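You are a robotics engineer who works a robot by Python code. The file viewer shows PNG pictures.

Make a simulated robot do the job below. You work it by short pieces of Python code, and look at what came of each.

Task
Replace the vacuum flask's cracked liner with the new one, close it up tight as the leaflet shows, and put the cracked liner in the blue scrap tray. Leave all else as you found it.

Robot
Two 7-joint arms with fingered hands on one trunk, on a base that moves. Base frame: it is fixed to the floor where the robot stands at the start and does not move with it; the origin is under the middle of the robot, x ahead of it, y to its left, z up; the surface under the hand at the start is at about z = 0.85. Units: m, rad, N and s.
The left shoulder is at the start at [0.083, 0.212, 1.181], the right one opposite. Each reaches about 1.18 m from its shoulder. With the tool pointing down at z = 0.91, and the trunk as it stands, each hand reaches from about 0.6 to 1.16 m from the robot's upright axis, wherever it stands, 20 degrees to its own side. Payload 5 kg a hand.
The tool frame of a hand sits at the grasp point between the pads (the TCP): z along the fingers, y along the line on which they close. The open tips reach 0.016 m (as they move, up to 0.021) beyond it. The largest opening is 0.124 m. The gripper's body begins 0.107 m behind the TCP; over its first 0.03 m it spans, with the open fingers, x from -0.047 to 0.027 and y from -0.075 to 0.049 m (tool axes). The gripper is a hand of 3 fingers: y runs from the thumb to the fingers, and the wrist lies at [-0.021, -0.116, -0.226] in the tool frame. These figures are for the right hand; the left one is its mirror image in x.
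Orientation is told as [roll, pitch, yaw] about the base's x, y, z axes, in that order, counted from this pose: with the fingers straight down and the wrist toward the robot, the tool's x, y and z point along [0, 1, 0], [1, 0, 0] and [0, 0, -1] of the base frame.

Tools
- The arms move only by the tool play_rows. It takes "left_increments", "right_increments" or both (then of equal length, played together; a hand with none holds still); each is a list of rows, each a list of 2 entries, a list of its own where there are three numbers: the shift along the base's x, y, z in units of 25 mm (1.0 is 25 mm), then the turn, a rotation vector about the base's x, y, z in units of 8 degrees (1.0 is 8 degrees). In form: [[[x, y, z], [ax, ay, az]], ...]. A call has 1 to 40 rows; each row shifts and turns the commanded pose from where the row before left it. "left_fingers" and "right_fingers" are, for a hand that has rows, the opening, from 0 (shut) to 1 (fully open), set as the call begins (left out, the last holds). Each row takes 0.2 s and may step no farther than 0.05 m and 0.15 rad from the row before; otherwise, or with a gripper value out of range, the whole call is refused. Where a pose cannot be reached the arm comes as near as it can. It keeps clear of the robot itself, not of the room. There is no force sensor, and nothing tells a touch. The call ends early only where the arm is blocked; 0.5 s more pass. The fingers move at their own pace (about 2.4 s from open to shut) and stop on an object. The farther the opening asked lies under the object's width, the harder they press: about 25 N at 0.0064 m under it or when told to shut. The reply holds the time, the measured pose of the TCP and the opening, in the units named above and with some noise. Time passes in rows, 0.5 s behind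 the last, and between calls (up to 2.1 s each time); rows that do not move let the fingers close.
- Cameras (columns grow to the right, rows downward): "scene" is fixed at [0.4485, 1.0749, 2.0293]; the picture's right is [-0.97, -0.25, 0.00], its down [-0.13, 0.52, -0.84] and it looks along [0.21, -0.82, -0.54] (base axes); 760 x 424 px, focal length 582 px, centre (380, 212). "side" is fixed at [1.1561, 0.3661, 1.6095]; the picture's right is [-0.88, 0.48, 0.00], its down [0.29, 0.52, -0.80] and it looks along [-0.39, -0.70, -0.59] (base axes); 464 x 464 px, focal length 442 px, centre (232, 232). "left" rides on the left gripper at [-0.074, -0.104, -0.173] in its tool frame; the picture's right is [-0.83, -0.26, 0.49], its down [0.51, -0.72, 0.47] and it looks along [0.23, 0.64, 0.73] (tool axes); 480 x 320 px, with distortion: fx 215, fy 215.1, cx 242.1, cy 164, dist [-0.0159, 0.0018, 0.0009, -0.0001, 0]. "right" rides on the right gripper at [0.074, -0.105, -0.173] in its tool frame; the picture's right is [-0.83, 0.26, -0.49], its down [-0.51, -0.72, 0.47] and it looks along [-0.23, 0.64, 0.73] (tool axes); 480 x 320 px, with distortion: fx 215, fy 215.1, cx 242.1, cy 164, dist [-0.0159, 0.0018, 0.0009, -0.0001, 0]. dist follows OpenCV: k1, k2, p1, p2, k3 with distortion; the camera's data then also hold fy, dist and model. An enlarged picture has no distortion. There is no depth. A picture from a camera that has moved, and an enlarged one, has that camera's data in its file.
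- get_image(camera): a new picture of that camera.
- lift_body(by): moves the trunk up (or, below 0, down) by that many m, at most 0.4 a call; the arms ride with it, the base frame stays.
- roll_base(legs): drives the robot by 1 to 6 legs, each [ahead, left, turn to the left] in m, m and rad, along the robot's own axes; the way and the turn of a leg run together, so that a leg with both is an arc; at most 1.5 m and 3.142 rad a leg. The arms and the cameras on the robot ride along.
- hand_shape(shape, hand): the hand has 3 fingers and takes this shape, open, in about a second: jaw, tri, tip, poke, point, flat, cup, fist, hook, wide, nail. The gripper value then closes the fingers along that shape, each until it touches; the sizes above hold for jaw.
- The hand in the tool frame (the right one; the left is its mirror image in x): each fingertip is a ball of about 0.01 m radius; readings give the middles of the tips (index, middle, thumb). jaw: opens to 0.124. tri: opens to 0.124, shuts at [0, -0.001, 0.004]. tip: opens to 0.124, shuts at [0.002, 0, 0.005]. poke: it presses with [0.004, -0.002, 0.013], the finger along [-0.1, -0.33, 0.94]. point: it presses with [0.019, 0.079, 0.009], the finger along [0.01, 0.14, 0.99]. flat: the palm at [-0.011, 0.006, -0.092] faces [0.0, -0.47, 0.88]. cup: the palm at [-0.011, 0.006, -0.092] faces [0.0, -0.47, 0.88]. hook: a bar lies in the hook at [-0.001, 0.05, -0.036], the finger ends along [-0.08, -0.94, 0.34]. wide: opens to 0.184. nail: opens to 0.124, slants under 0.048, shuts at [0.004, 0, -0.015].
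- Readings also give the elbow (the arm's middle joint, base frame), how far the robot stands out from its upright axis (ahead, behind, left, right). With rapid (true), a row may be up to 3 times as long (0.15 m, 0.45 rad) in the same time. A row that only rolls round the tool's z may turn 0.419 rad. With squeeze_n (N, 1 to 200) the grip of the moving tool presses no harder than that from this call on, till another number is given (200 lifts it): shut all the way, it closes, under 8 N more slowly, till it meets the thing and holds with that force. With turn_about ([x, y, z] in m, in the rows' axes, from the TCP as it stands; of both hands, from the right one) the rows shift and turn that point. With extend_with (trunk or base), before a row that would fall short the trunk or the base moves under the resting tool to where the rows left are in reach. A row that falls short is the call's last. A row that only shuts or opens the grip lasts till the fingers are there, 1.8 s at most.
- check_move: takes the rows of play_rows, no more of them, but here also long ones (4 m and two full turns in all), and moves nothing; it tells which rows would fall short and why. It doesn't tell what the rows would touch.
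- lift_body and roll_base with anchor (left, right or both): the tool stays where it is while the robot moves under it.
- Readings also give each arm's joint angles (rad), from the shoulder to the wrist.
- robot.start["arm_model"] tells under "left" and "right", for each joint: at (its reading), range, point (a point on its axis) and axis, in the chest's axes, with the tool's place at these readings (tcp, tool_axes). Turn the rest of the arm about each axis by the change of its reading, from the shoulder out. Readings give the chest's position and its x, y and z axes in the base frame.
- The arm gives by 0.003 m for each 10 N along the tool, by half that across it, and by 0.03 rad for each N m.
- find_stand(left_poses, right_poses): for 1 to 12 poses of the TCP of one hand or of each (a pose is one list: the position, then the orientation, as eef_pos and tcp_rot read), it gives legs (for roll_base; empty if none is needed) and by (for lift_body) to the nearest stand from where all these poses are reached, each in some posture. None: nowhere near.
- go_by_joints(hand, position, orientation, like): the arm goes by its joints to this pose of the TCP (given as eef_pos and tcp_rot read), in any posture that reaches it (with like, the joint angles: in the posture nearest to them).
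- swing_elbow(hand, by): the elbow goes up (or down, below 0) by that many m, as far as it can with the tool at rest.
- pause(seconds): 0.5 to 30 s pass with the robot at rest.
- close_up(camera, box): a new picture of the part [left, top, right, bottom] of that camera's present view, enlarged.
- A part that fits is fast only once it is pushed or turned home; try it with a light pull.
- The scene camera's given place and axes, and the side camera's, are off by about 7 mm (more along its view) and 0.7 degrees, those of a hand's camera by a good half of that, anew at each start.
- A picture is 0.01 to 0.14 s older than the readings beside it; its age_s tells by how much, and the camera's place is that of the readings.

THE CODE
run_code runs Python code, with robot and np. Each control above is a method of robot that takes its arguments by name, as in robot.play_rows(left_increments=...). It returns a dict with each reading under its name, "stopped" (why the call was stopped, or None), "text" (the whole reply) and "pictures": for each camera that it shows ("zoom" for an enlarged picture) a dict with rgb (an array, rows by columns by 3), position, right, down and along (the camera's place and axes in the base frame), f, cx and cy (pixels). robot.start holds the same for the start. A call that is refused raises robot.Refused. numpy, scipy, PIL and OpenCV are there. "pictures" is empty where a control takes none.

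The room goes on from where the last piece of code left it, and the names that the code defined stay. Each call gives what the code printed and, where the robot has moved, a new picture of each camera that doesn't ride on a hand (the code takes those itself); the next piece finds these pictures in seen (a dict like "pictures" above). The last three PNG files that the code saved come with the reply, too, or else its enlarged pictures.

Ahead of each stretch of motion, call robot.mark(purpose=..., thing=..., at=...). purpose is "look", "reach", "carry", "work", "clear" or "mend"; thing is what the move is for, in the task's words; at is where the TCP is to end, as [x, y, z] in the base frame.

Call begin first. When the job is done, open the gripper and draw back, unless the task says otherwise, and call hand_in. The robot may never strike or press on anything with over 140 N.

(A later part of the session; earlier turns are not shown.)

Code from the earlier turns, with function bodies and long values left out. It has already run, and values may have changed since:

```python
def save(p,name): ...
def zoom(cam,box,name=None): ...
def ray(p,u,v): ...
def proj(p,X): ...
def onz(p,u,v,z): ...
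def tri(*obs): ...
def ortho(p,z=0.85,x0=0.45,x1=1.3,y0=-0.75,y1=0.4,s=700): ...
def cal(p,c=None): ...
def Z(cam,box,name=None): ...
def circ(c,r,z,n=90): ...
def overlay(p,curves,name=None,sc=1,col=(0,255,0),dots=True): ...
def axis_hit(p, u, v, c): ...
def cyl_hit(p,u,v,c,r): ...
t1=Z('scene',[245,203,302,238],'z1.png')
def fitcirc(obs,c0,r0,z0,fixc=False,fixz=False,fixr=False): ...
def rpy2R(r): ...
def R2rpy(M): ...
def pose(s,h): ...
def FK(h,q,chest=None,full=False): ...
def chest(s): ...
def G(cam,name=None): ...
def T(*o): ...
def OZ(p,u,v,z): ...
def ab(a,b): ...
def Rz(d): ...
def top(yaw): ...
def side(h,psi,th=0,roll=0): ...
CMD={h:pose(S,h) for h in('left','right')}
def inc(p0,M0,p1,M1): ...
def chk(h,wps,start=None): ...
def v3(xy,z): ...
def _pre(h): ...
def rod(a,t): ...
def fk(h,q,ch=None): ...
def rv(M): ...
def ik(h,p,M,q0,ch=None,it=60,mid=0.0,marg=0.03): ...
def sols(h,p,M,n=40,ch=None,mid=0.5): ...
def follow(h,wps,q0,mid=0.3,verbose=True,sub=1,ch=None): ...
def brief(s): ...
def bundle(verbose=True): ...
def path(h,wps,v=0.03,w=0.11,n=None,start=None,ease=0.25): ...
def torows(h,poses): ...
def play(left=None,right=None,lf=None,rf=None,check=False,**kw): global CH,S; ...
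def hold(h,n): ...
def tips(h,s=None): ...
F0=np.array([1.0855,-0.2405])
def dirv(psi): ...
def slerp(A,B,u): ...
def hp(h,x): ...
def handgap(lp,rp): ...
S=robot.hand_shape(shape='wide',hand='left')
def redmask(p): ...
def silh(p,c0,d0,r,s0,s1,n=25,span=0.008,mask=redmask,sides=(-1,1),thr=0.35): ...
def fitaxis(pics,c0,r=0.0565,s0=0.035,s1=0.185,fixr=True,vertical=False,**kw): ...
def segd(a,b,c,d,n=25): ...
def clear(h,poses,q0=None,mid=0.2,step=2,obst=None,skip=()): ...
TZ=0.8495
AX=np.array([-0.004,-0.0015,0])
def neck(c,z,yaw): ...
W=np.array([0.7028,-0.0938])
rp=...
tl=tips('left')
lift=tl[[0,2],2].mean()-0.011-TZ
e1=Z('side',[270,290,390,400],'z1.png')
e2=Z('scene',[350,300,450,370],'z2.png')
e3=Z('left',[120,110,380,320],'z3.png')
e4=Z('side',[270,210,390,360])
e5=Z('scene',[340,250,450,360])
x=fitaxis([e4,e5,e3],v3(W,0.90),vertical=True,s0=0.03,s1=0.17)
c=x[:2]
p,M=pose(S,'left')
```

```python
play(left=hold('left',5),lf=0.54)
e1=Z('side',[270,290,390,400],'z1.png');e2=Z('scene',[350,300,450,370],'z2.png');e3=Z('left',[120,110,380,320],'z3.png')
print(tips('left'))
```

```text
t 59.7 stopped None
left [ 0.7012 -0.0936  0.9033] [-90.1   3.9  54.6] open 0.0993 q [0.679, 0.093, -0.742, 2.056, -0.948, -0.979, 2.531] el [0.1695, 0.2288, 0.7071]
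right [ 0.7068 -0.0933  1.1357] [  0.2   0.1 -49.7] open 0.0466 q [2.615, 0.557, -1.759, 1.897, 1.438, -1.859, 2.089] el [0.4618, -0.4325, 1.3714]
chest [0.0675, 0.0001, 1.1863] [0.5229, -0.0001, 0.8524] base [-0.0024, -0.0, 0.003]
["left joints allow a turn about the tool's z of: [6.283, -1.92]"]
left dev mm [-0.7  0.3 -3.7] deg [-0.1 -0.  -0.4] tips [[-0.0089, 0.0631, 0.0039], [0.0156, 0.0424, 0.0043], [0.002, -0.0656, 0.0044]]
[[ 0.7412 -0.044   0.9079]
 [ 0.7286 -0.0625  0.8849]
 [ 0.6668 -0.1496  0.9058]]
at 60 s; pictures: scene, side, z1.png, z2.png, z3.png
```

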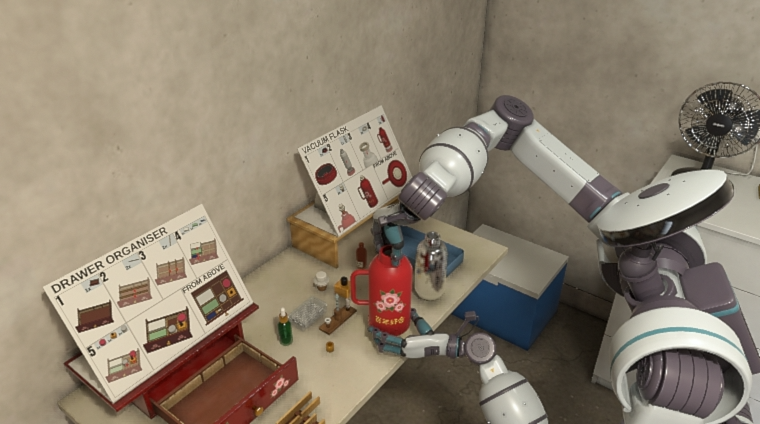

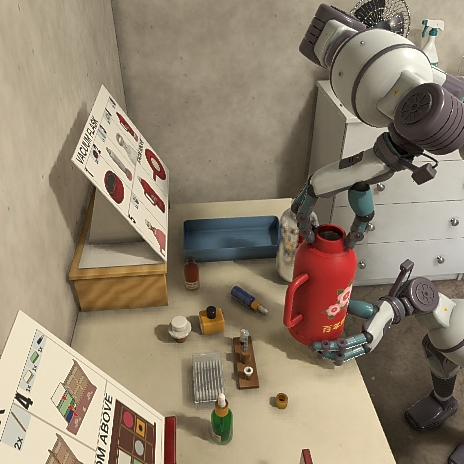

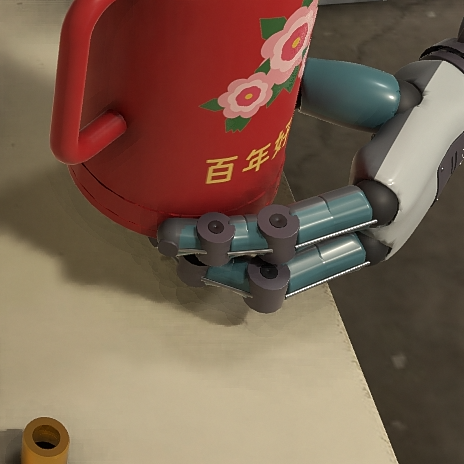

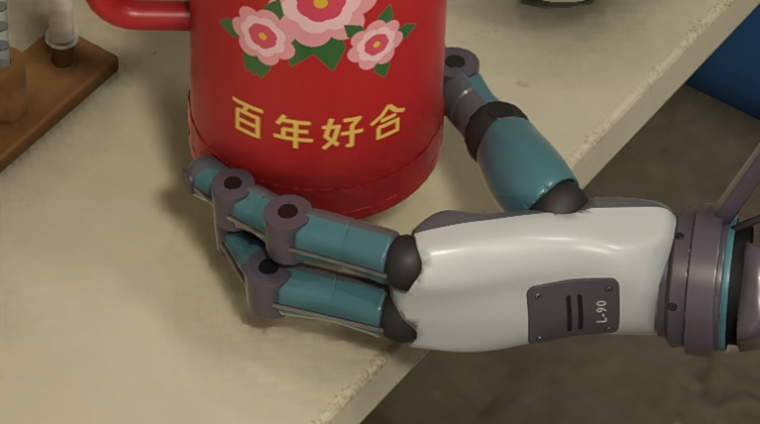

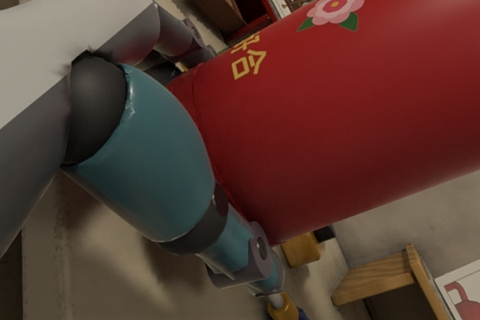

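```python
robot.mark(purpose='work',thing="vacuum flask's shell, unscrew it",at=[0.70,-0.097,1.14])
play(left=hold('left',1),lf=0.0)
def yawof(M): return np.degrees(R2rpy(M)[2])
def turn(y0,y1,dz=0,w=7.0,c=None,ease=0.25):
    p,M=CMD['right'];c0=(p+M@AX)[:2];c=c0 if c is None else c
    N=max(3,int(np.ceil(abs(y1-y0)/w/(1-ease))));tt_=(np.arange(N)+0.5)/N;vel=np.minimum(1,np.minimum(tt_,1-tt_)/ease);u=np.cumsum(vel)/vel.sum()
    return [neck(c0+(c-c0)*x,p[2]+dz*x,y0+(y1-y0)*x) for x in u]
play(right=turn(-50,-10,dz=0.001,w=5))
e1=Z('side',[270,210,400,390],'z1.png');e2=Z('scene',[340,290,460,370],'z2.png');e3=Z('left',[120,110,380,320],'z3.png')
print(S['left_fingertips'])
```

```text
t 60.4 stopped None
left [ 0.7012 -0.0937  0.9031] [-90.1   3.7  54.6] open 0.0967 q [0.679, 0.093, -0.742, 2.056, -0.948, -0.977, 2.532] el [0.1748, 0.2302, 0.7035]
right [ 0.7074 -0.0923  1.1372] [  0.1  -0.1 -49.7] open 0.0466 q [2.615, 0.553, -1.763, 1.895, 1.436, -1.864, 2.091] el [0.4591, -0.4322, 1.3719]
chest [0.0675, 0.0001, 1.1863] [0.5229, 0.0, 0.8524] base [-0.0024, -0.0, 0.003]
["left joints allow a turn about the tool's z of: [6.283, -1.92]"]
left dev mm [-0.7  0.2 -3.9] deg [ 0.1 -0.2 -0.4] tips [[-0.0089, 0.0631, 0.0039], [0.0151, 0.0402, 0.0022], [0.0009, -0.0636, 0.004]]
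t 63.1 stopped None
left [ 0.7009 -0.0937  0.9028] [-90.1   2.6  54.9] open 0.095 q [0.675, 0.093, -0.747, 2.047, -0.976, -0.976, 2.538] el [0.1728, 0.2334, 0.7048]
right [ 0.7058 -0.0888  1.1397] [ -0.4  -0.4 -10.1] open 0.0344 q [2.583, 0.723, -1.7, 2.021, 1.309, -1.517, 1.466] el [0.426, -0.501, 1.3447]
chest [0.0663, 0.0007, 1.1865] [0.5216, 0.0, 0.8532] base [-0.0024, -0.0, 0.003]
["right joints allow a turn about the tool's z of: [2.094, -4.014]"]
right dev mm [0.8 1.3 1.6] deg [-0.5 -0.3 -0.1] tips [[0.0084, 0.0151, 0.0023], [-0.0158, 0.0357, 0.0059], [0.0008, -0.0238, 0.0031]]
[[-0.0098, 0.0612, 0.0033], [0.0146, 0.039, 0.003], [0.0051, -0.0647, 0.0018]]
at 63 s; pictures: scene, side, z1.png, z2.png, z3.png
```

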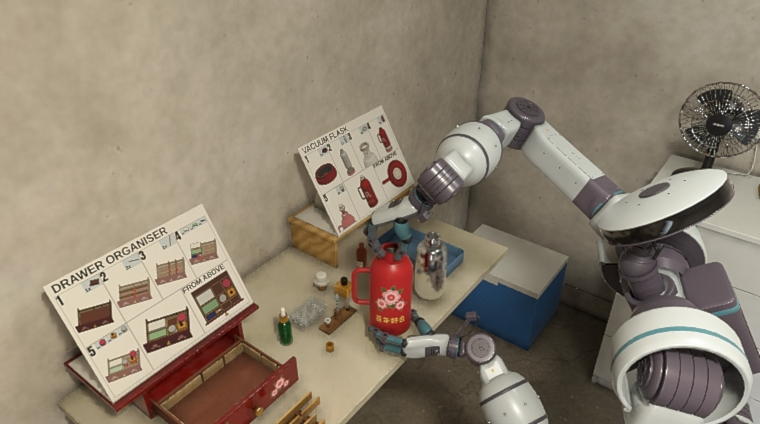

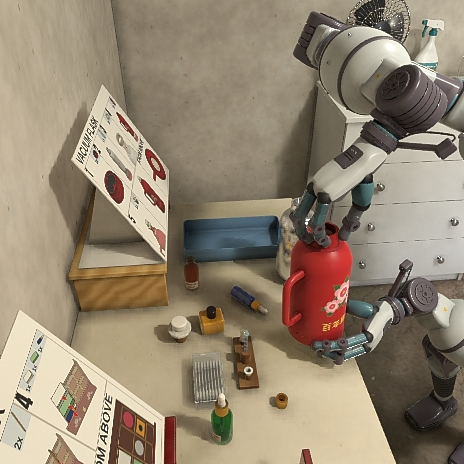

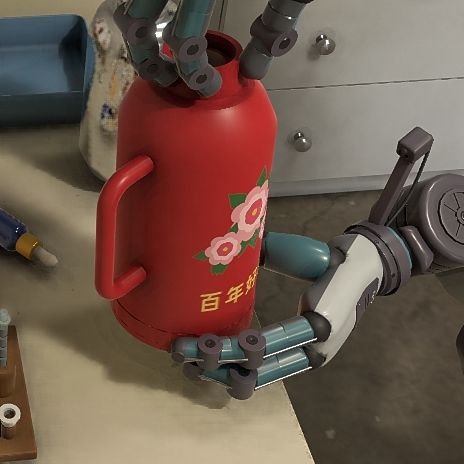

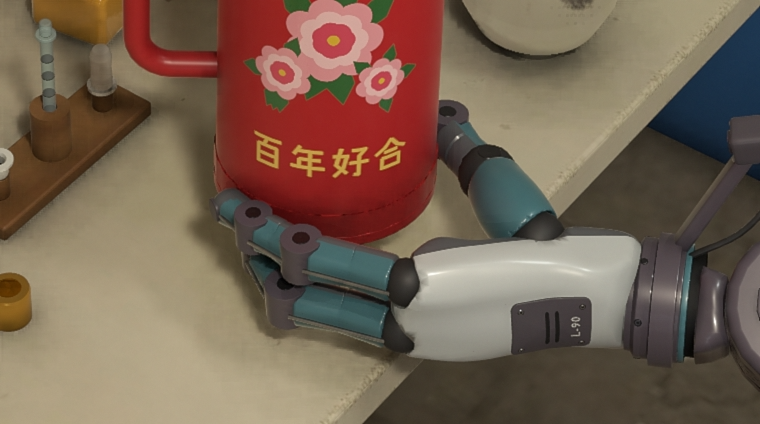

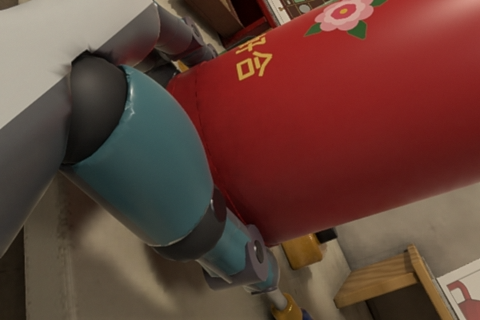

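```python
f1=Z('side',[280,180,390,290],'z1.png');f2=Z('scene',[350,205,440,290],'z2.png');f3=Z('right',[100,90,380,320],'z3.png')
e5=Z('scene',[340,250,450,360])
x=fitaxis([e1,e5,e3],v3(W,0.90),s0=0.03,s1=0.17)
p,M=pose(S,'right');ctop=v3(x[:2]+x[2:4]*(1.134-.9),1.134);print(ctop,'in tool',M.T@(ctop-p))
print(tips('right'),tips('left'))
```

```text
axis at z=0.900: [ 0.7042 -0.0953] tilt deg [-0.28 -4.18] r 0.0565 {('side', -1): (14, 0.26), ('side', 1): (9, -0.03), ('scene', -1): (25, -0.09), ('scene', 1): (22, 0.04), ('left', 1): (8, 1.07), ('left', -1): (14, 0.64)}
[ 0.703  -0.1123  1.134 ] in tool [-0.0236  0.0014  0.0059]
[[ 0.7222 -0.0832  1.1374]
 [ 0.7382 -0.1107  1.1342]
 [ 0.6825 -0.0838  1.1364]] [[ 0.739  -0.0452  0.9098]
 [ 0.7254 -0.0641  0.8865]
 [ 0.6651 -0.1478  0.9006]]
at 63 s; pictures: z1.png, z2.png, z3.png
```

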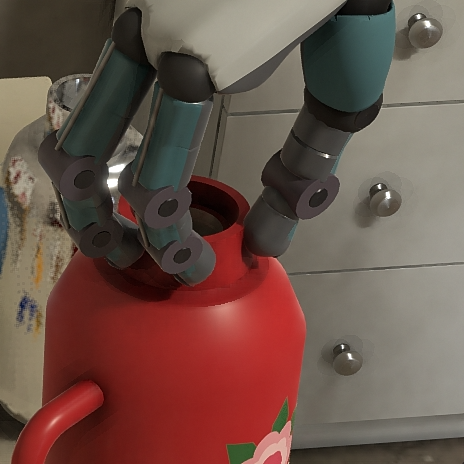

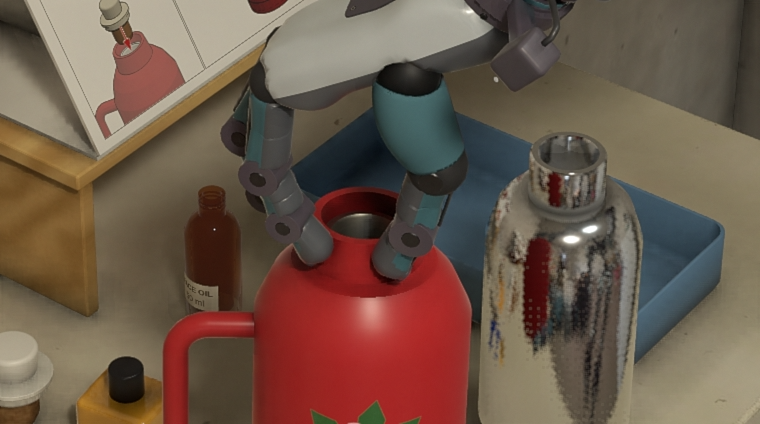

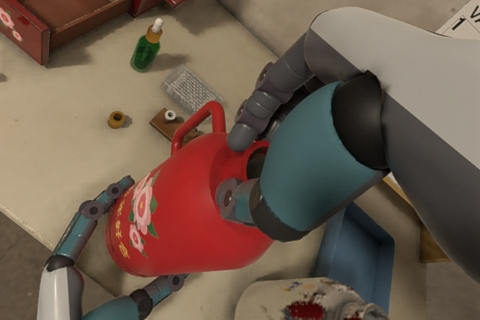

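```python
robot.mark(purpose='mend',thing='vacuum flask, stand it upright in the left hand',at=[0.706,-0.073,1.138])
p,M=CMD['right']
play(right=path('right',[(p+[0.001,0.0165,-0.0005],M)],v=0.004))
def look(z0=0.90,save_=True,**kw):
    global e1,e5,e3
    e1=Z('side',[270,190,410,390],'z1.png' if save_ else None);e5=Z('scene',[330,220,460,365],'z2.png' if save_ else None);e3=Z('left',[120,60,480,320],'z3.png' if save_ else None)
    return fitaxis([e1,e5,e3],v3(W,z0),s0=0.03,s1=0.17,**kw)
x=look()
p,M=pose(S,'right');ctop=v3(x[:2]+x[2:4]*(1.134-.9),1.134);print(ctop,'in tool',M.T@(ctop-p));print(S['left_fingertips'],tips('left'))
```

```text
t 64.5 stopped None
left [ 0.7019 -0.0942  0.9028] [-90.2   2.9  54.8] open 0.0956 q [0.682, 0.091, -0.745, 2.056, -0.967, -0.981, 2.529] el [0.1713, 0.2297, 0.7014]
right [ 0.7064 -0.0738  1.1404] [ -0.5  -0.7 -10. ] open 0.0309 q [2.604, 0.689, -1.707, 2.009, 1.319, -1.517, 1.485] el [0.4344, -0.4905, 1.349]
chest [0.0677, -0.0005, 1.1823] [0.5261, 0.0001, 0.8505] base [-0.0024, -0.0, 0.003]
["right joints allow a turn about the tool's z of: [2.094, -4.014]"]
right dev mm [ 0.4 -0.2  2.8] deg [-0.6 -0.6 -0. ] tips [[0.0085, 0.0139, 0.0029], [-0.0159, 0.0338, 0.0061], [0.0005, -0.0238, 0.0027]]
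axis at z=0.900: [ 0.7043 -0.0987] tilt deg [-0.26  0.39] r 0.0565 {('side', -1): (15, 0.3), ('side', 1): (12, -0.45), ('scene', -1): (25, -0.22), ('scene', 1): (20, 0.04), ('left', 1): (10, 1.07), ('left', -1): (23, 0.29)}
[ 0.7032 -0.0971  1.134 ] in tool [-0.0235  0.0009  0.0066]
[[-0.0067, 0.0608, 0.0035], [0.016, 0.0388, 0.003], [-0.0002, -0.0671, 0.0028]] [[ 0.7399 -0.0463  0.9064]
 [ 0.7263 -0.065   0.8849]
 [ 0.6656 -0.1506  0.9064]]
at 65 s; pictures: scene, side, z1.png, z2.png, z3.png
```

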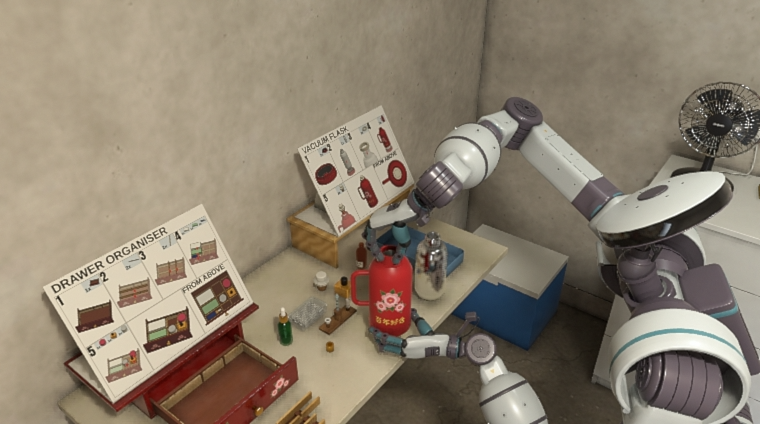

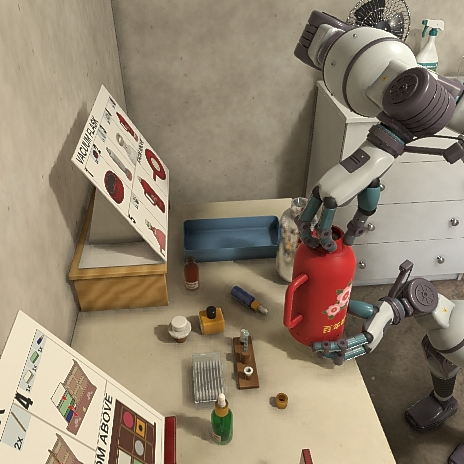

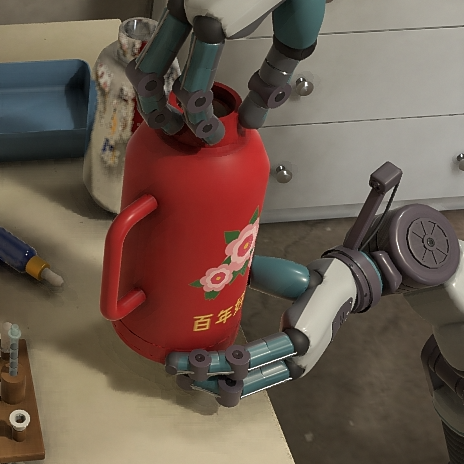

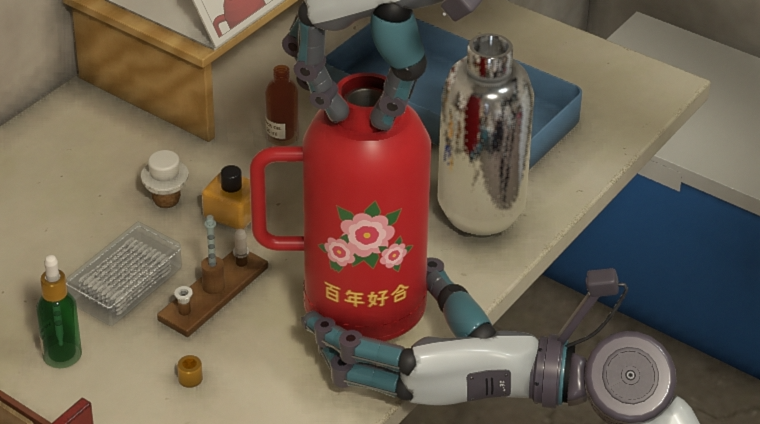

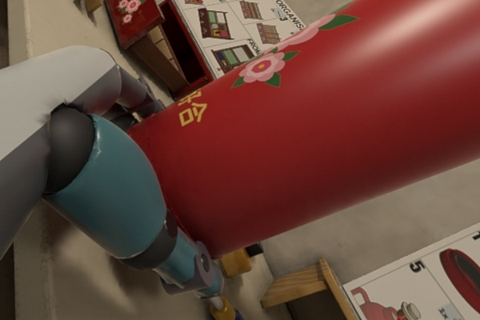

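```python
p,M=CMD['right']
play(right=path('right',[(p+[0,0,0.002],M)],n=3),rf=0.52)
x=look()
print(S['left_fingertips'],tips('left'))
pts=[(171,375),(185,330),(207,283),(237,243),(252,226),(638,330),(615,285),(585,245),(545,210)]
print([np.round(axis_hit(t1,u,v,F0),4) for u,v in pts])
```

```text
t 66.5 stopped None
left [ 0.7028 -0.0944  0.9039] [-90.1   4.   54.8] open 0.0948 q [0.682, 0.087, -0.742, 2.061, -0.948, -0.986, 2.525] el [0.1728, 0.2285, 0.701]
right [ 0.7051 -0.0738  1.14  ] [ -0.1   0.  -10.1] open 0.0692 q [2.601, 0.691, -1.703, 2.005, 1.332, -1.517, 1.482] el [0.4315, -0.4901, 1.3485]
chest [0.0676, -0.0007, 1.1824] [0.526, -0.0001, 0.8505] base [-0.0024, -0.0, 0.003]
["right joints allow a turn about the tool's z of: [2.094, -4.014]"]
right dev mm [-0.9 -0.2  0.4] deg [-0.1  0.  -0.1] tips [[0.0086, 0.0413, 0.005], [-0.0161, 0.0486, 0.0048], [0.0008, -0.0422, 0.0024]]
axis at z=0.900: [ 0.7039 -0.0955] tilt deg [ 2.35 -0.27] r 0.0565 {('side', -1): (15, 0.12), ('side', 1): (11, -0.05), ('scene', -1): (25, -0.29), ('scene', 1): (21, -0.08), ('left', 1): (12, 0.52), ('left', -1): (24, 0.14)}
[[-0.0067, 0.0618, 0.0042], [0.016, 0.0388, 0.003], [-0.0004, -0.0662, 0.0032]] [[ 0.742  -0.046   0.9063]
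 [ 0.7269 -0.0654  0.8853]
 [ 0.6674 -0.1502  0.9089]]
[array([-0.0558,  1.0427]), array([-0.051,  1.055]), array([-0.0443,  1.0675]), array([-0.036 ,  1.0776]), array([-0.032 ,  1.0818]), array([0.0571, 1.039 ]), array([0.0526, 1.0529]), array([0.0464, 1.0653]), array([0.0377, 1.0765])]
at 66 s; pictures: scene, side, z1.png, z2.png, z3.png
```

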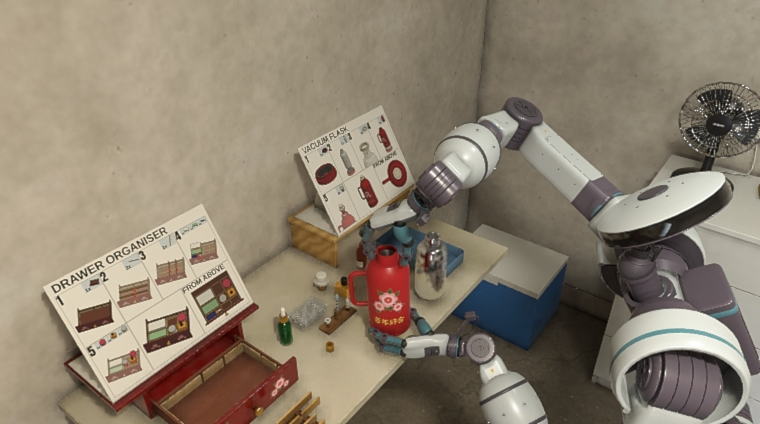

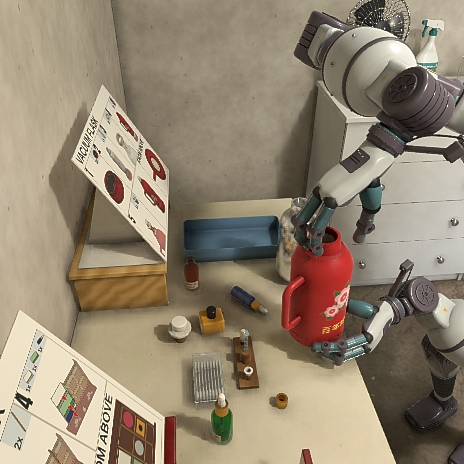

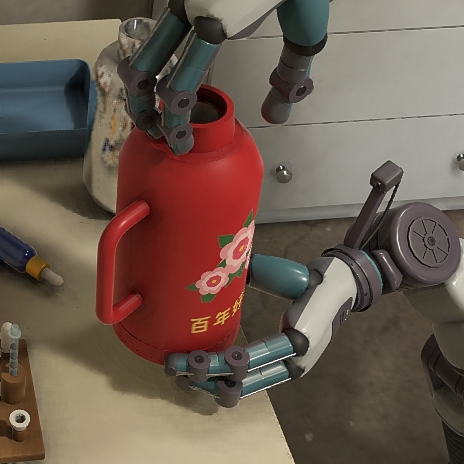

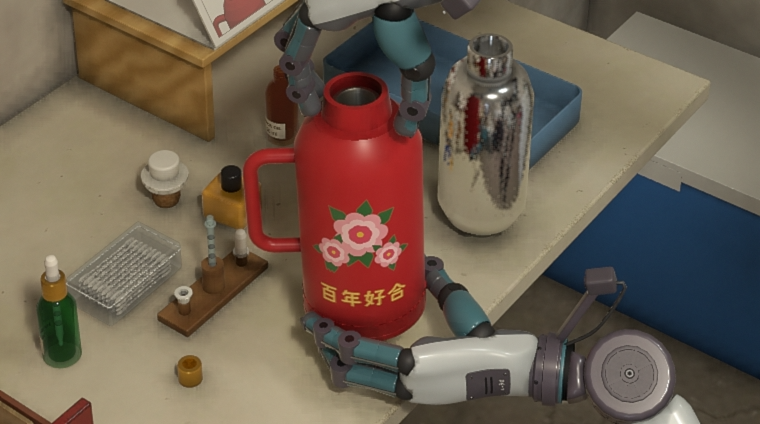

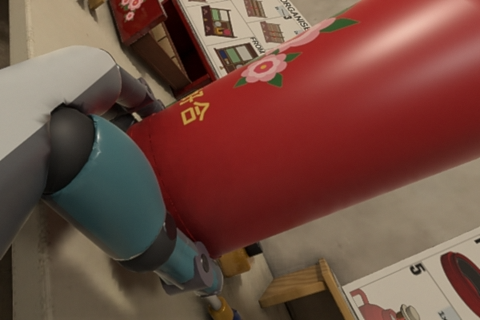

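```python
p,M=CMD['right']
play(right=path('right',[(p-0.0205*M[:,0]+0.002*M[:,1]+[0,0,-0.001],M)],n=4))
play(right=hold('right',1),rf=0.0)
x=look()
p,M=pose(S,'right');ctop=v3(x[:2]+x[2:4]*(1.134-.9),1.134);print(ctop,'in tool',M.T@(ctop-p));print(S['left_fingertips'],tips('left'))
```

```text
t 67.7 stopped None
left [ 0.7024 -0.0928  0.9042] [-90.    3.6  54.8] open 0.0948 q [0.679, 0.091, -0.742, 2.056, -0.953, -0.981, 2.531] el [0.1724, 0.231, 0.7042]
right [ 0.7035 -0.0927  1.1378] [ -0.1   0.  -10.1] open 0.0691 q [2.597, 0.733, -1.709, 2.026, 1.325, -1.506, 1.461] el [0.4235, -0.5056, 1.3447]
chest [0.0663, 0.0001, 1.1848] [0.5239, 0.0001, 0.8518] base [-0.0024, -0.0, 0.003]
["right joints allow a turn about the tool's z of: [2.094, -4.014]"]
right dev mm [-0.9  1.5 -0.8] deg [-0.1  0.  -0.1] tips [[0.0086, 0.0413, 0.005], [-0.0152, 0.0475, 0.0053], [0.0008, -0.0422, 0.0024]]
t 69.2 stopped None
left [ 0.7026 -0.0929  0.9046] [-90.1   3.7  54.8] open 0.0957 q [0.679, 0.089, -0.742, 2.056, -0.953, -0.981, 2.532] el [0.1693, 0.2293, 0.7034]
right [ 0.7041 -0.0932  1.1392] [ -0.1   0.  -10.1] open 0.0558 q [2.599, 0.733, -1.709, 2.025, 1.325, -1.508, 1.459] el [0.4223, -0.5064, 1.3444]
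chest [0.0665, -0.0001, 1.1848] [0.5241, 0.0, 0.8517] base [-0.0024, -0.0, 0.003]
["right joints allow a turn about the tool's z of: [2.094, -4.014]"]
right dev mm [-0.3  1.   0.6] deg [-0.1  0.  -0.1] tips [[0.0086, 0.0413, 0.005], [-0.0151, 0.0412, 0.0059], [0.0013, -0.0325, 0.0042]]
axis at z=0.900: [ 0.7041 -0.0958] tilt deg [ 1.28 -0.29] r 0.0565 {('side', -1): (16, 0.24), ('side', 1): (11, -0.04), ('scene', -1): (25, -0.25), ('scene', 1): (22, -0.12), ('left', 1): (11, -0.5), ('left', -1): (23, 0.14)}
[ 0.7094 -0.097   1.134 ] in tool [-0.0028  0.0059  0.0052]
[[-0.0075, 0.0615, 0.0044], [0.0158, 0.0401, 0.0039], [0.0004, -0.0666, 0.0026]] [[ 0.7418 -0.0449  0.9081]
 [ 0.7283 -0.0633  0.8862]
 [ 0.6664 -0.1487  0.9085]]
at 69 s; pictures: scene, side, z1.png, z2.png, z3.png
```

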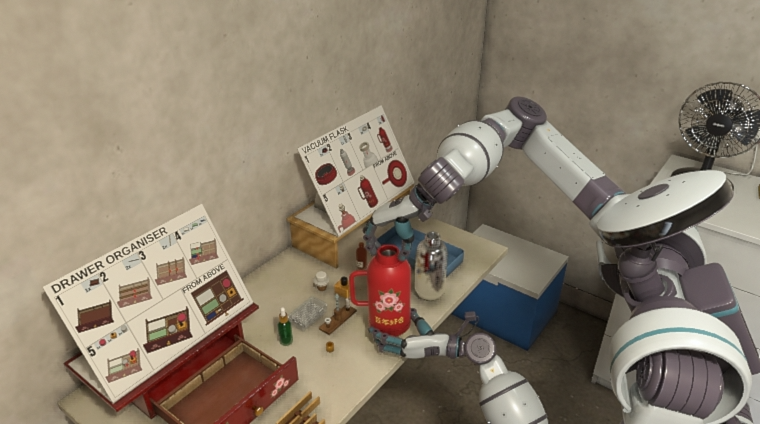

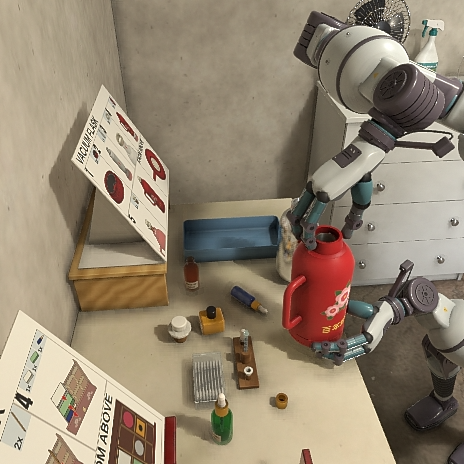

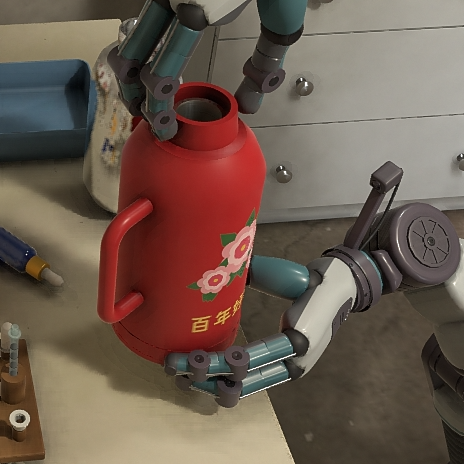

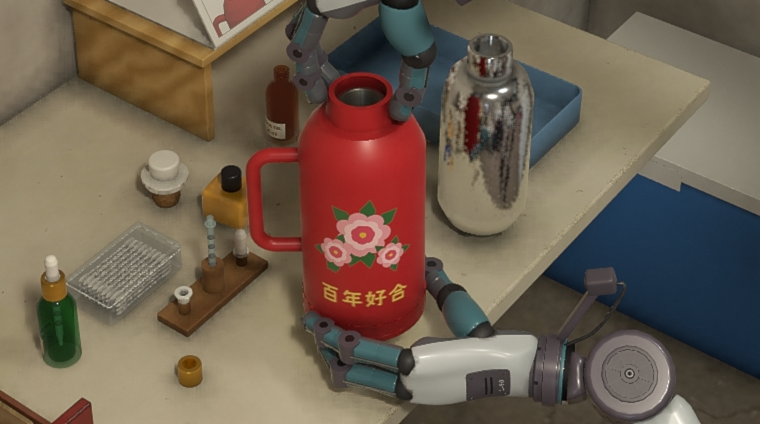

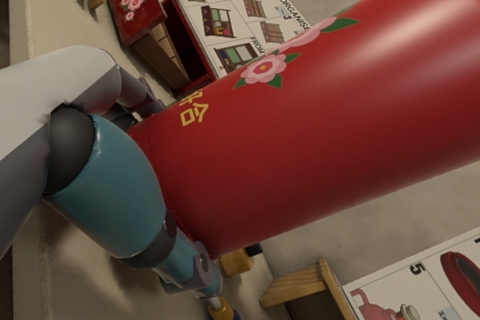

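```python
p,M=CMD['right']
play(right=path('right',[(p+[-0.005,0.001,0],M)],n=3))
if S['right_opening']<0.053:
    play(left=hold('left',1),lf=0.76)
    p,M=CMD['right']
    play(right=path('right',[(v3(p,1.097),M)],v=0.012)+[(v3(p,z),M) for z in(1.093,1.091)])
    x=look(TZ)
    p,M=pose(S,'right');ctop=v3(x[:2]+x[2:4]*(1.085-TZ),1.085);print(ctop,'in tool',M.T@(ctop-p))
```

```text
t 70.6 stopped None
left [ 0.7015 -0.0942  0.9039] [-90.2   3.7  54.8] open 0.0947 q [0.679, 0.089, -0.742, 2.056, -0.955, -0.981, 2.532] el [0.1693, 0.2293, 0.7034]
right [ 0.6989 -0.0924  1.1387] [ -0.1  -0.3 -10.1] open 0.0495 q [2.601, 0.737, -1.707, 2.039, 1.321, -1.513, 1.471] el [0.4221, -0.5083, 1.3461]
chest [0.0665, -0.0001, 1.1848] [0.5241, -0.0001, 0.8517] base [-0.0024, -0.0, 0.003]
["right joints allow a turn about the tool's z of: [2.094, -4.014]"]
right dev mm [-0.5  0.8  0.1] deg [-0.2 -0.3 -0.1] tips [[0.0085, 0.0393, 0.0045], [-0.0158, 0.0392, 0.0054], [0.0013, -0.0298, 0.0026]]
t 72.5 stopped None
left [ 0.7008 -0.0951  0.9039] [-90.    3.9  54.9] open 0.1436 q [0.681, 0.087, -0.742, 2.058, -0.949, -0.984, 2.529] el [0.172, 0.2318, 0.7068]
right [ 0.6983 -0.0935  1.1367] [ -0.1   0.1 -10. ] open 0.0493 q [2.597, 0.737, -1.705, 2.039, 1.326, -1.513, 1.47] el [0.4221, -0.5083, 1.3461]
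chest [0.0665, -0.0001, 1.1848] [0.5241, -0.0001, 0.8517] base [-0.0024, -0.0, 0.003]
["left joints allow a turn about the tool's z of: [6.283, -1.92]"]
left dev mm [-1.1 -1.2 -3.1] deg [-0.   0.  -0.1] tips [[-0.0092, 0.0787, -0.0012], [0.0153, 0.0803, 0.0008], [-0.0016, -0.0834, -0.004]]
t 74.5 stopped None
left [ 0.7012 -0.0938  0.9048] [-90.2   4.   54.8] open 0.1405 q [0.681, 0.087, -0.742, 2.058, -0.948, -0.984, 2.527] el [0.1717, 0.2303, 0.7015]
right [ 0.6981 -0.0928  1.0944] [  0.1  -0.2 -10. ] open 0.0492 q [2.55, 0.744, -1.738, 2.077, 1.255, -1.484, 1.518] el [0.43, -0.51, 1.3221]
chest [0.0658, 0.0008, 1.1845] [0.5238, 0.0002, 0.8518] base [-0.0024, -0.0, 0.003]
["right joints allow a turn about the tool's z of: [2.094, -4.189]"]
right dev mm [-1.3  0.4  3.4] deg [ 0.  -0.2  0. ] tips [[0.0085, 0.0375, 0.0045], [-0.0161, 0.0385, 0.0054], [0.0004, -0.0295, 0.0028]]
axis at z=0.850: [ 0.6997 -0.096 ] tilt deg [0.37 0.12] r 0.0565 {('side', -1): (15, 0.53), ('side', 1): (12, -0.29), ('scene', -1): (25, -0.19), ('scene', 1): (21, 0.05), ('left', -1): (17, 0.53), ('left', 1): (8, -0.08)}
[ 0.7012 -0.0955  1.085 ] in tool [-0.0022  0.0035  0.0094]
at 75 s; pictures: scene, side, z1.png, z2.png, z3.png
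```

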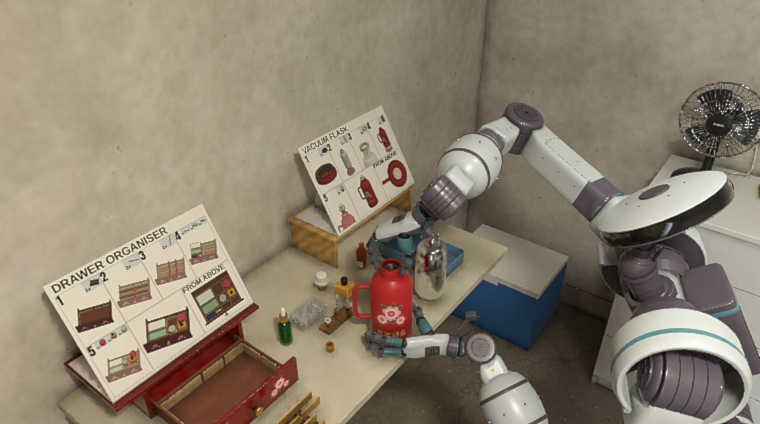

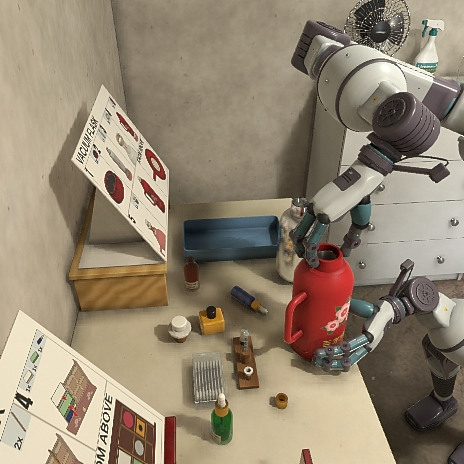

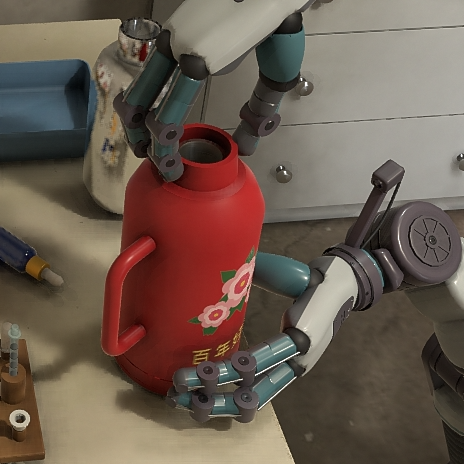

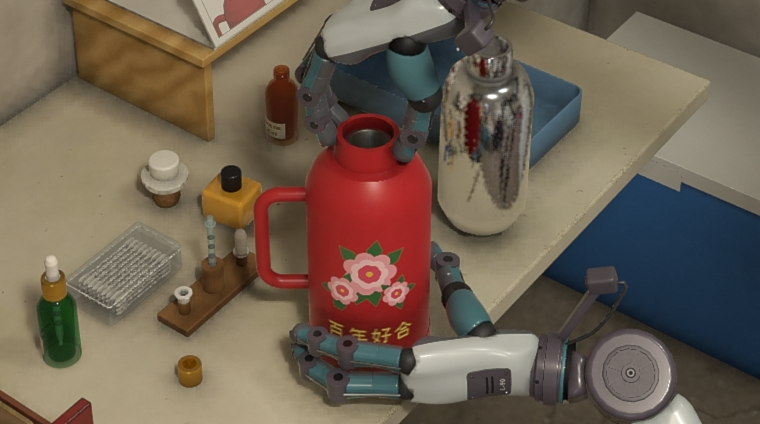

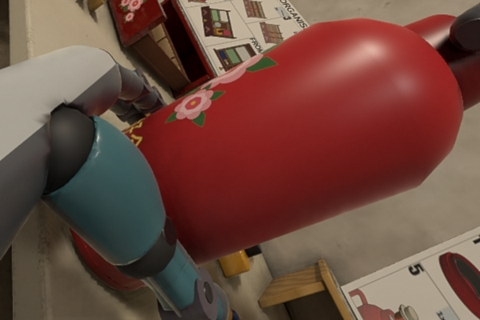

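```python
def vplane_x(o1,o2):
    A=[];b=[]
    for p,u,v in(o1,o2):
        o,d=ray(cal(p),u,v);n=np.array([d[1],-d[0]]);n/=np.linalg.norm(n);A.append(n);b.append(n@o[:2])
    return np.linalg.solve(A,b)
W=np.array([0.7002,-0.0958])
hb=vplane_x((e1,112,305),(e5,262,240));print(hb,np.linalg.norm(hb-W),np.degrees(np.arctan2(*(hb-W)[::-1])))
print(cyl_hit(e1,148,244,W,.0565),cyl_hit(e5,305,194,W,.0565))
p,M=CMD['right']
play(right=[(v3(p,1.094),M)])
robot.mark(purpose='reach',thing="vacuum flask's shell, by its body",at=[0.70,-0.093,1.035])
S=robot.hand_shape(shape='wide',hand='right');brief(S);print(S['right_fingertips'])
```

```text
[ 0.7956 -0.0717] 0.09845102646237287 14.190807415490196
[ 0.7554 -0.0837  1.0219] [ 0.7564 -0.0806  1.0266]
t 75.0 stopped None
left [ 0.7016 -0.094   0.9045] [-90.1   3.9  54.8] open 0.1405 q [0.681, 0.087, -0.742, 2.059, -0.948, -0.984, 2.527] el [0.1717, 0.2303, 0.7015]
right [ 0.6975 -0.0914  1.0949] [ -0.2  -0.2 -10.1] open 0.0492 q [2.55, 0.744, -1.737, 2.073, 1.258, -1.485, 1.515] el [0.43, -0.51, 1.3221]
chest [0.0663, 0.0006, 1.1843] [0.5243, 0.0001, 0.8515] base [-0.0024, -0.0, 0.003]
["right joints allow a turn about the tool's z of: [2.094, -4.189]"]
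right dev mm [-1.9  1.8  0.9] deg [-0.3 -0.1 -0.1] tips [[0.0085, 0.0375, 0.0045], [-0.0161, 0.0385, 0.0054], [0.0004, -0.0295, 0.0028]]
t 75.9 stopped None
left [ 0.7016 -0.0941  0.9047] [-90.2   3.8  54.8] open 0.1405 q [0.682, 0.087, -0.742, 2.059, -0.948, -0.984, 2.527] el [0.1717, 0.2303, 0.7015]
right [ 0.6974 -0.0938  1.0936] [ -0.2  -0.1 -10.1] open 0.1746 q [2.548, 0.744, -1.738, 2.073, 1.258, -1.484, 1.515] el [0.427, -0.5104, 1.3218]
chest [0.0663, 0.0005, 1.1844] [0.5243, 0.0, 0.8515] base [-0.0024, -0.0, 0.003]
[[0.0097, 0.0961, -0.0153], [-0.0155, 0.0986, -0.0148], [0.0008, -0.1015, -0.0164]]
at 76 s; pictures: scene, side
```

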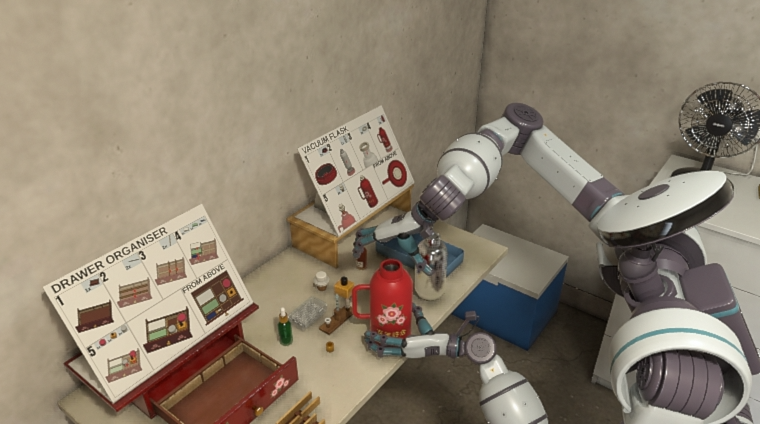

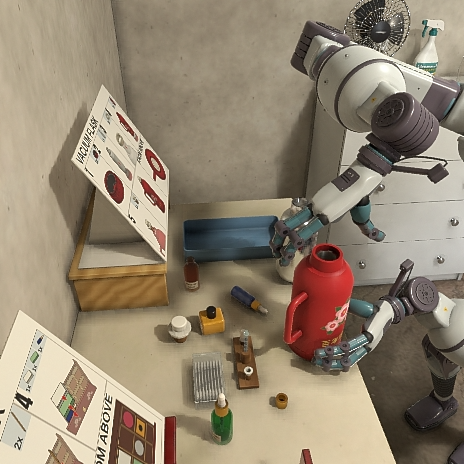

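```python
AX=np.array([-0.003,-0.0005,0])
play(right=path('right',[neck(W,1.07,-14),neck(W,1.034,-14)],v=0.011),rf=0.76)
f1=Z('side',[270,200,390,320],'z1.png')
play(right=hold('right',1),rf=0.0)
f2=Z('side',[270,200,390,320],'z2.png');f3=Z('scene',[340,230,440,320],'z3.png')
```

```text
t 78.6 stopped None
left [ 0.7016 -0.0941  0.9046] [-90.1   4.   54.7] open 0.1405 q [0.684, 0.087, -0.742, 2.061, -0.946, -0.988, 2.522] el [0.1712, 0.2317, 0.7021]
right [ 0.7011 -0.0922  1.0343] [  0.1   0.1 -14. ] open 0.1398 q [2.494, 0.724, -1.799, 2.093, 1.173, -1.475, 1.637] el [0.4439, -0.5046, 1.3008]
chest [0.0669, -0.0009, 1.1832] [0.526, 0.0, 0.8505] base [-0.0024, -0.0, 0.003]
["right joints allow a turn about the tool's z of: [1.92, -4.189]"]
right dev mm [-0.3  0.8  0.3] deg [0.1 0.1 0. ] tips [[0.007, 0.0786, -0.0009], [-0.0153, 0.079, 0.002], [0.0, -0.0798, -0.0023]]
t 80.6 stopped None
left [ 0.7017 -0.094   0.9046] [-90.4   3.9  54.7] open 0.1405 q [0.684, 0.087, -0.742, 2.061, -0.946, -0.988, 2.522] el [0.1712, 0.2317, 0.7021]
right [ 0.7012 -0.0921  1.0347] [  0.1   0.1 -14.1] open 0.1116 q [2.494, 0.724, -1.798, 2.093, 1.173, -1.477, 1.639] el [0.4438, -0.5041, 1.3024]
chest [0.0669, -0.0009, 1.1832] [0.5259, 0.0, 0.8505] base [-0.0024, -0.0, 0.003]
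["right joints allow a turn about the tool's z of: [1.92, -4.189]"]
right dev mm [-0.2  0.9  0.7] deg [ 0.1  0.1 -0.1] tips [[0.0088, 0.062, 0.0073], [-0.0151, 0.0595, 0.0052], [-0.0001, -0.0666, 0.0038]]
at 81 s; pictures: scene, side, z1.png, z2.png, z3.png
```

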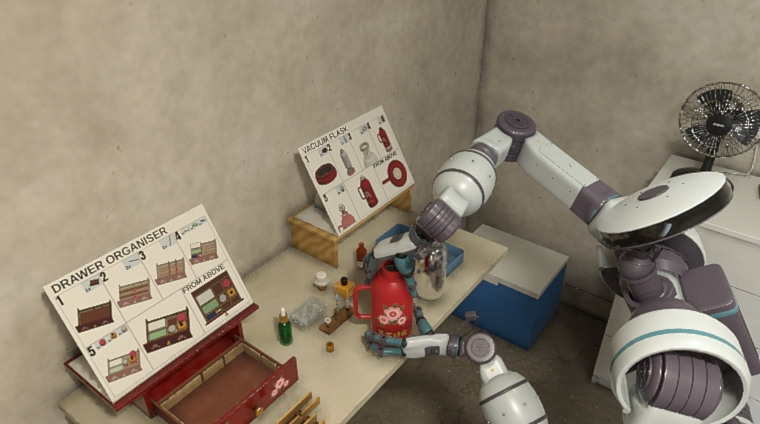

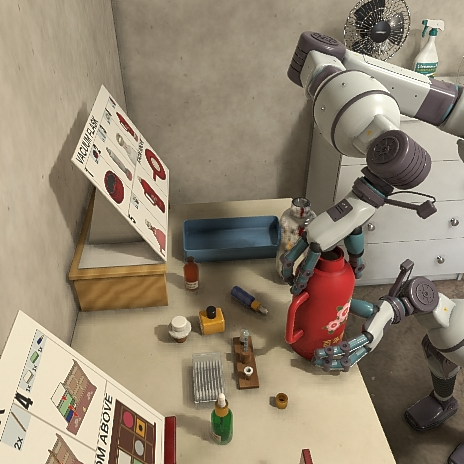

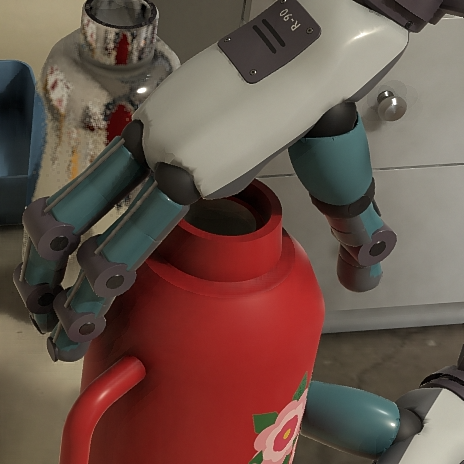

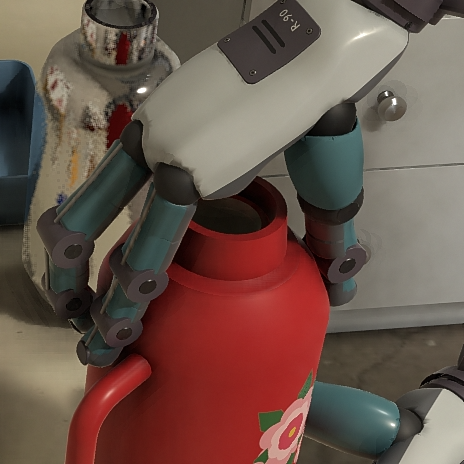

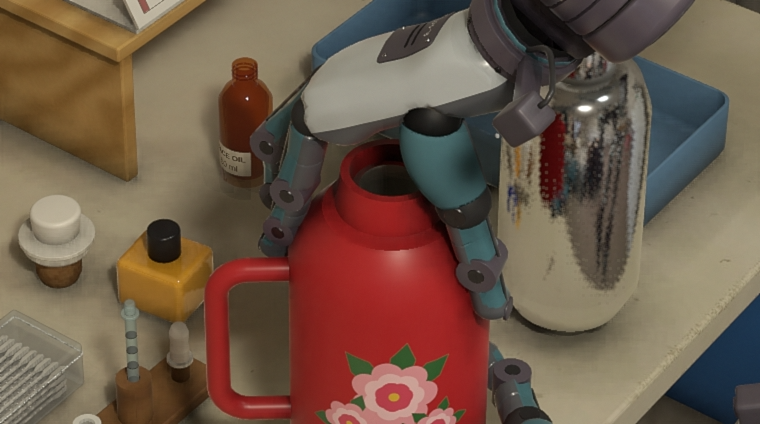

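```python
robot.mark(purpose='reach',thing="vacuum flask's base ring",at=[0.701,-0.093,0.904])
p,M=CMD['right']
play(right=path('right',[(p+[0.003,0.0,0.0485],M)],v=0.01))
x=look()
p,M=pose(S,'right');ctop=v3(x[:2]+x[2:4]*(p[2]-.9),p[2]);print(ctop,'in tool',M.T@(ctop-p))
p,M=pose(S,'left');print('axis in left tool',M.T@(v3(x[:2],p[2])-p),tips('left'))
e2=Z('scene',[350,300,450,370],'z2.png');e6=Z('side',[270,290,390,400],'z1.png')
```

```text
t 82.5 stopped None
left [ 0.7025 -0.0946  0.9056] [-90.1   4.   54.7] open 0.1405 q [0.681, 0.087, -0.742, 2.058, -0.949, -0.984, 2.529] el [0.1728, 0.2316, 0.702]
right [ 0.7061 -0.0934  1.0828] [  0.1   0.2 -14. ] open 0.1116 q [2.532, 0.724, -1.749, 2.058, 1.243, -1.511, 1.58] el [0.437, -0.502, 1.3204]
chest [0.067, -0.0005, 1.1847] [0.5244, -0.0001, 0.8515] base [-0.0024, -0.0, 0.003]
["right joints allow a turn about the tool's z of: [2.094, -4.189]"]
right dev mm [ 1.7 -0.4  0.3] deg [0.1 0.2 0. ] tips [[0.0076, 0.0613, 0.0065], [-0.0164, 0.0586, 0.0052], [0.0, -0.0686, 0.0034]]
axis at z=0.900: [ 0.7017 -0.1017] tilt deg [-0.29  1.32] r 0.0565 {('side', 1): (9, -0.16), ('side', -1): (13, 0.84), ('scene', -1): (20, 0.03), ('scene', 1): (20, 0.26), ('left', -1): (22, 0.08), ('left', 1): (8, 0.46)}
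[ 0.7007 -0.0975  1.0828] in tool [-0.0053 -0.0042  0.    ]
axis in left tool [ 0.0004 -0.0063  0.0034] [[ 0.7472 -0.0293  0.9094]
 [ 0.7488 -0.0305  0.8848]
 [ 0.6538 -0.1582  0.9108]]
at 83 s; pictures: scene, side, z3.png, z2.png, z1.png
```

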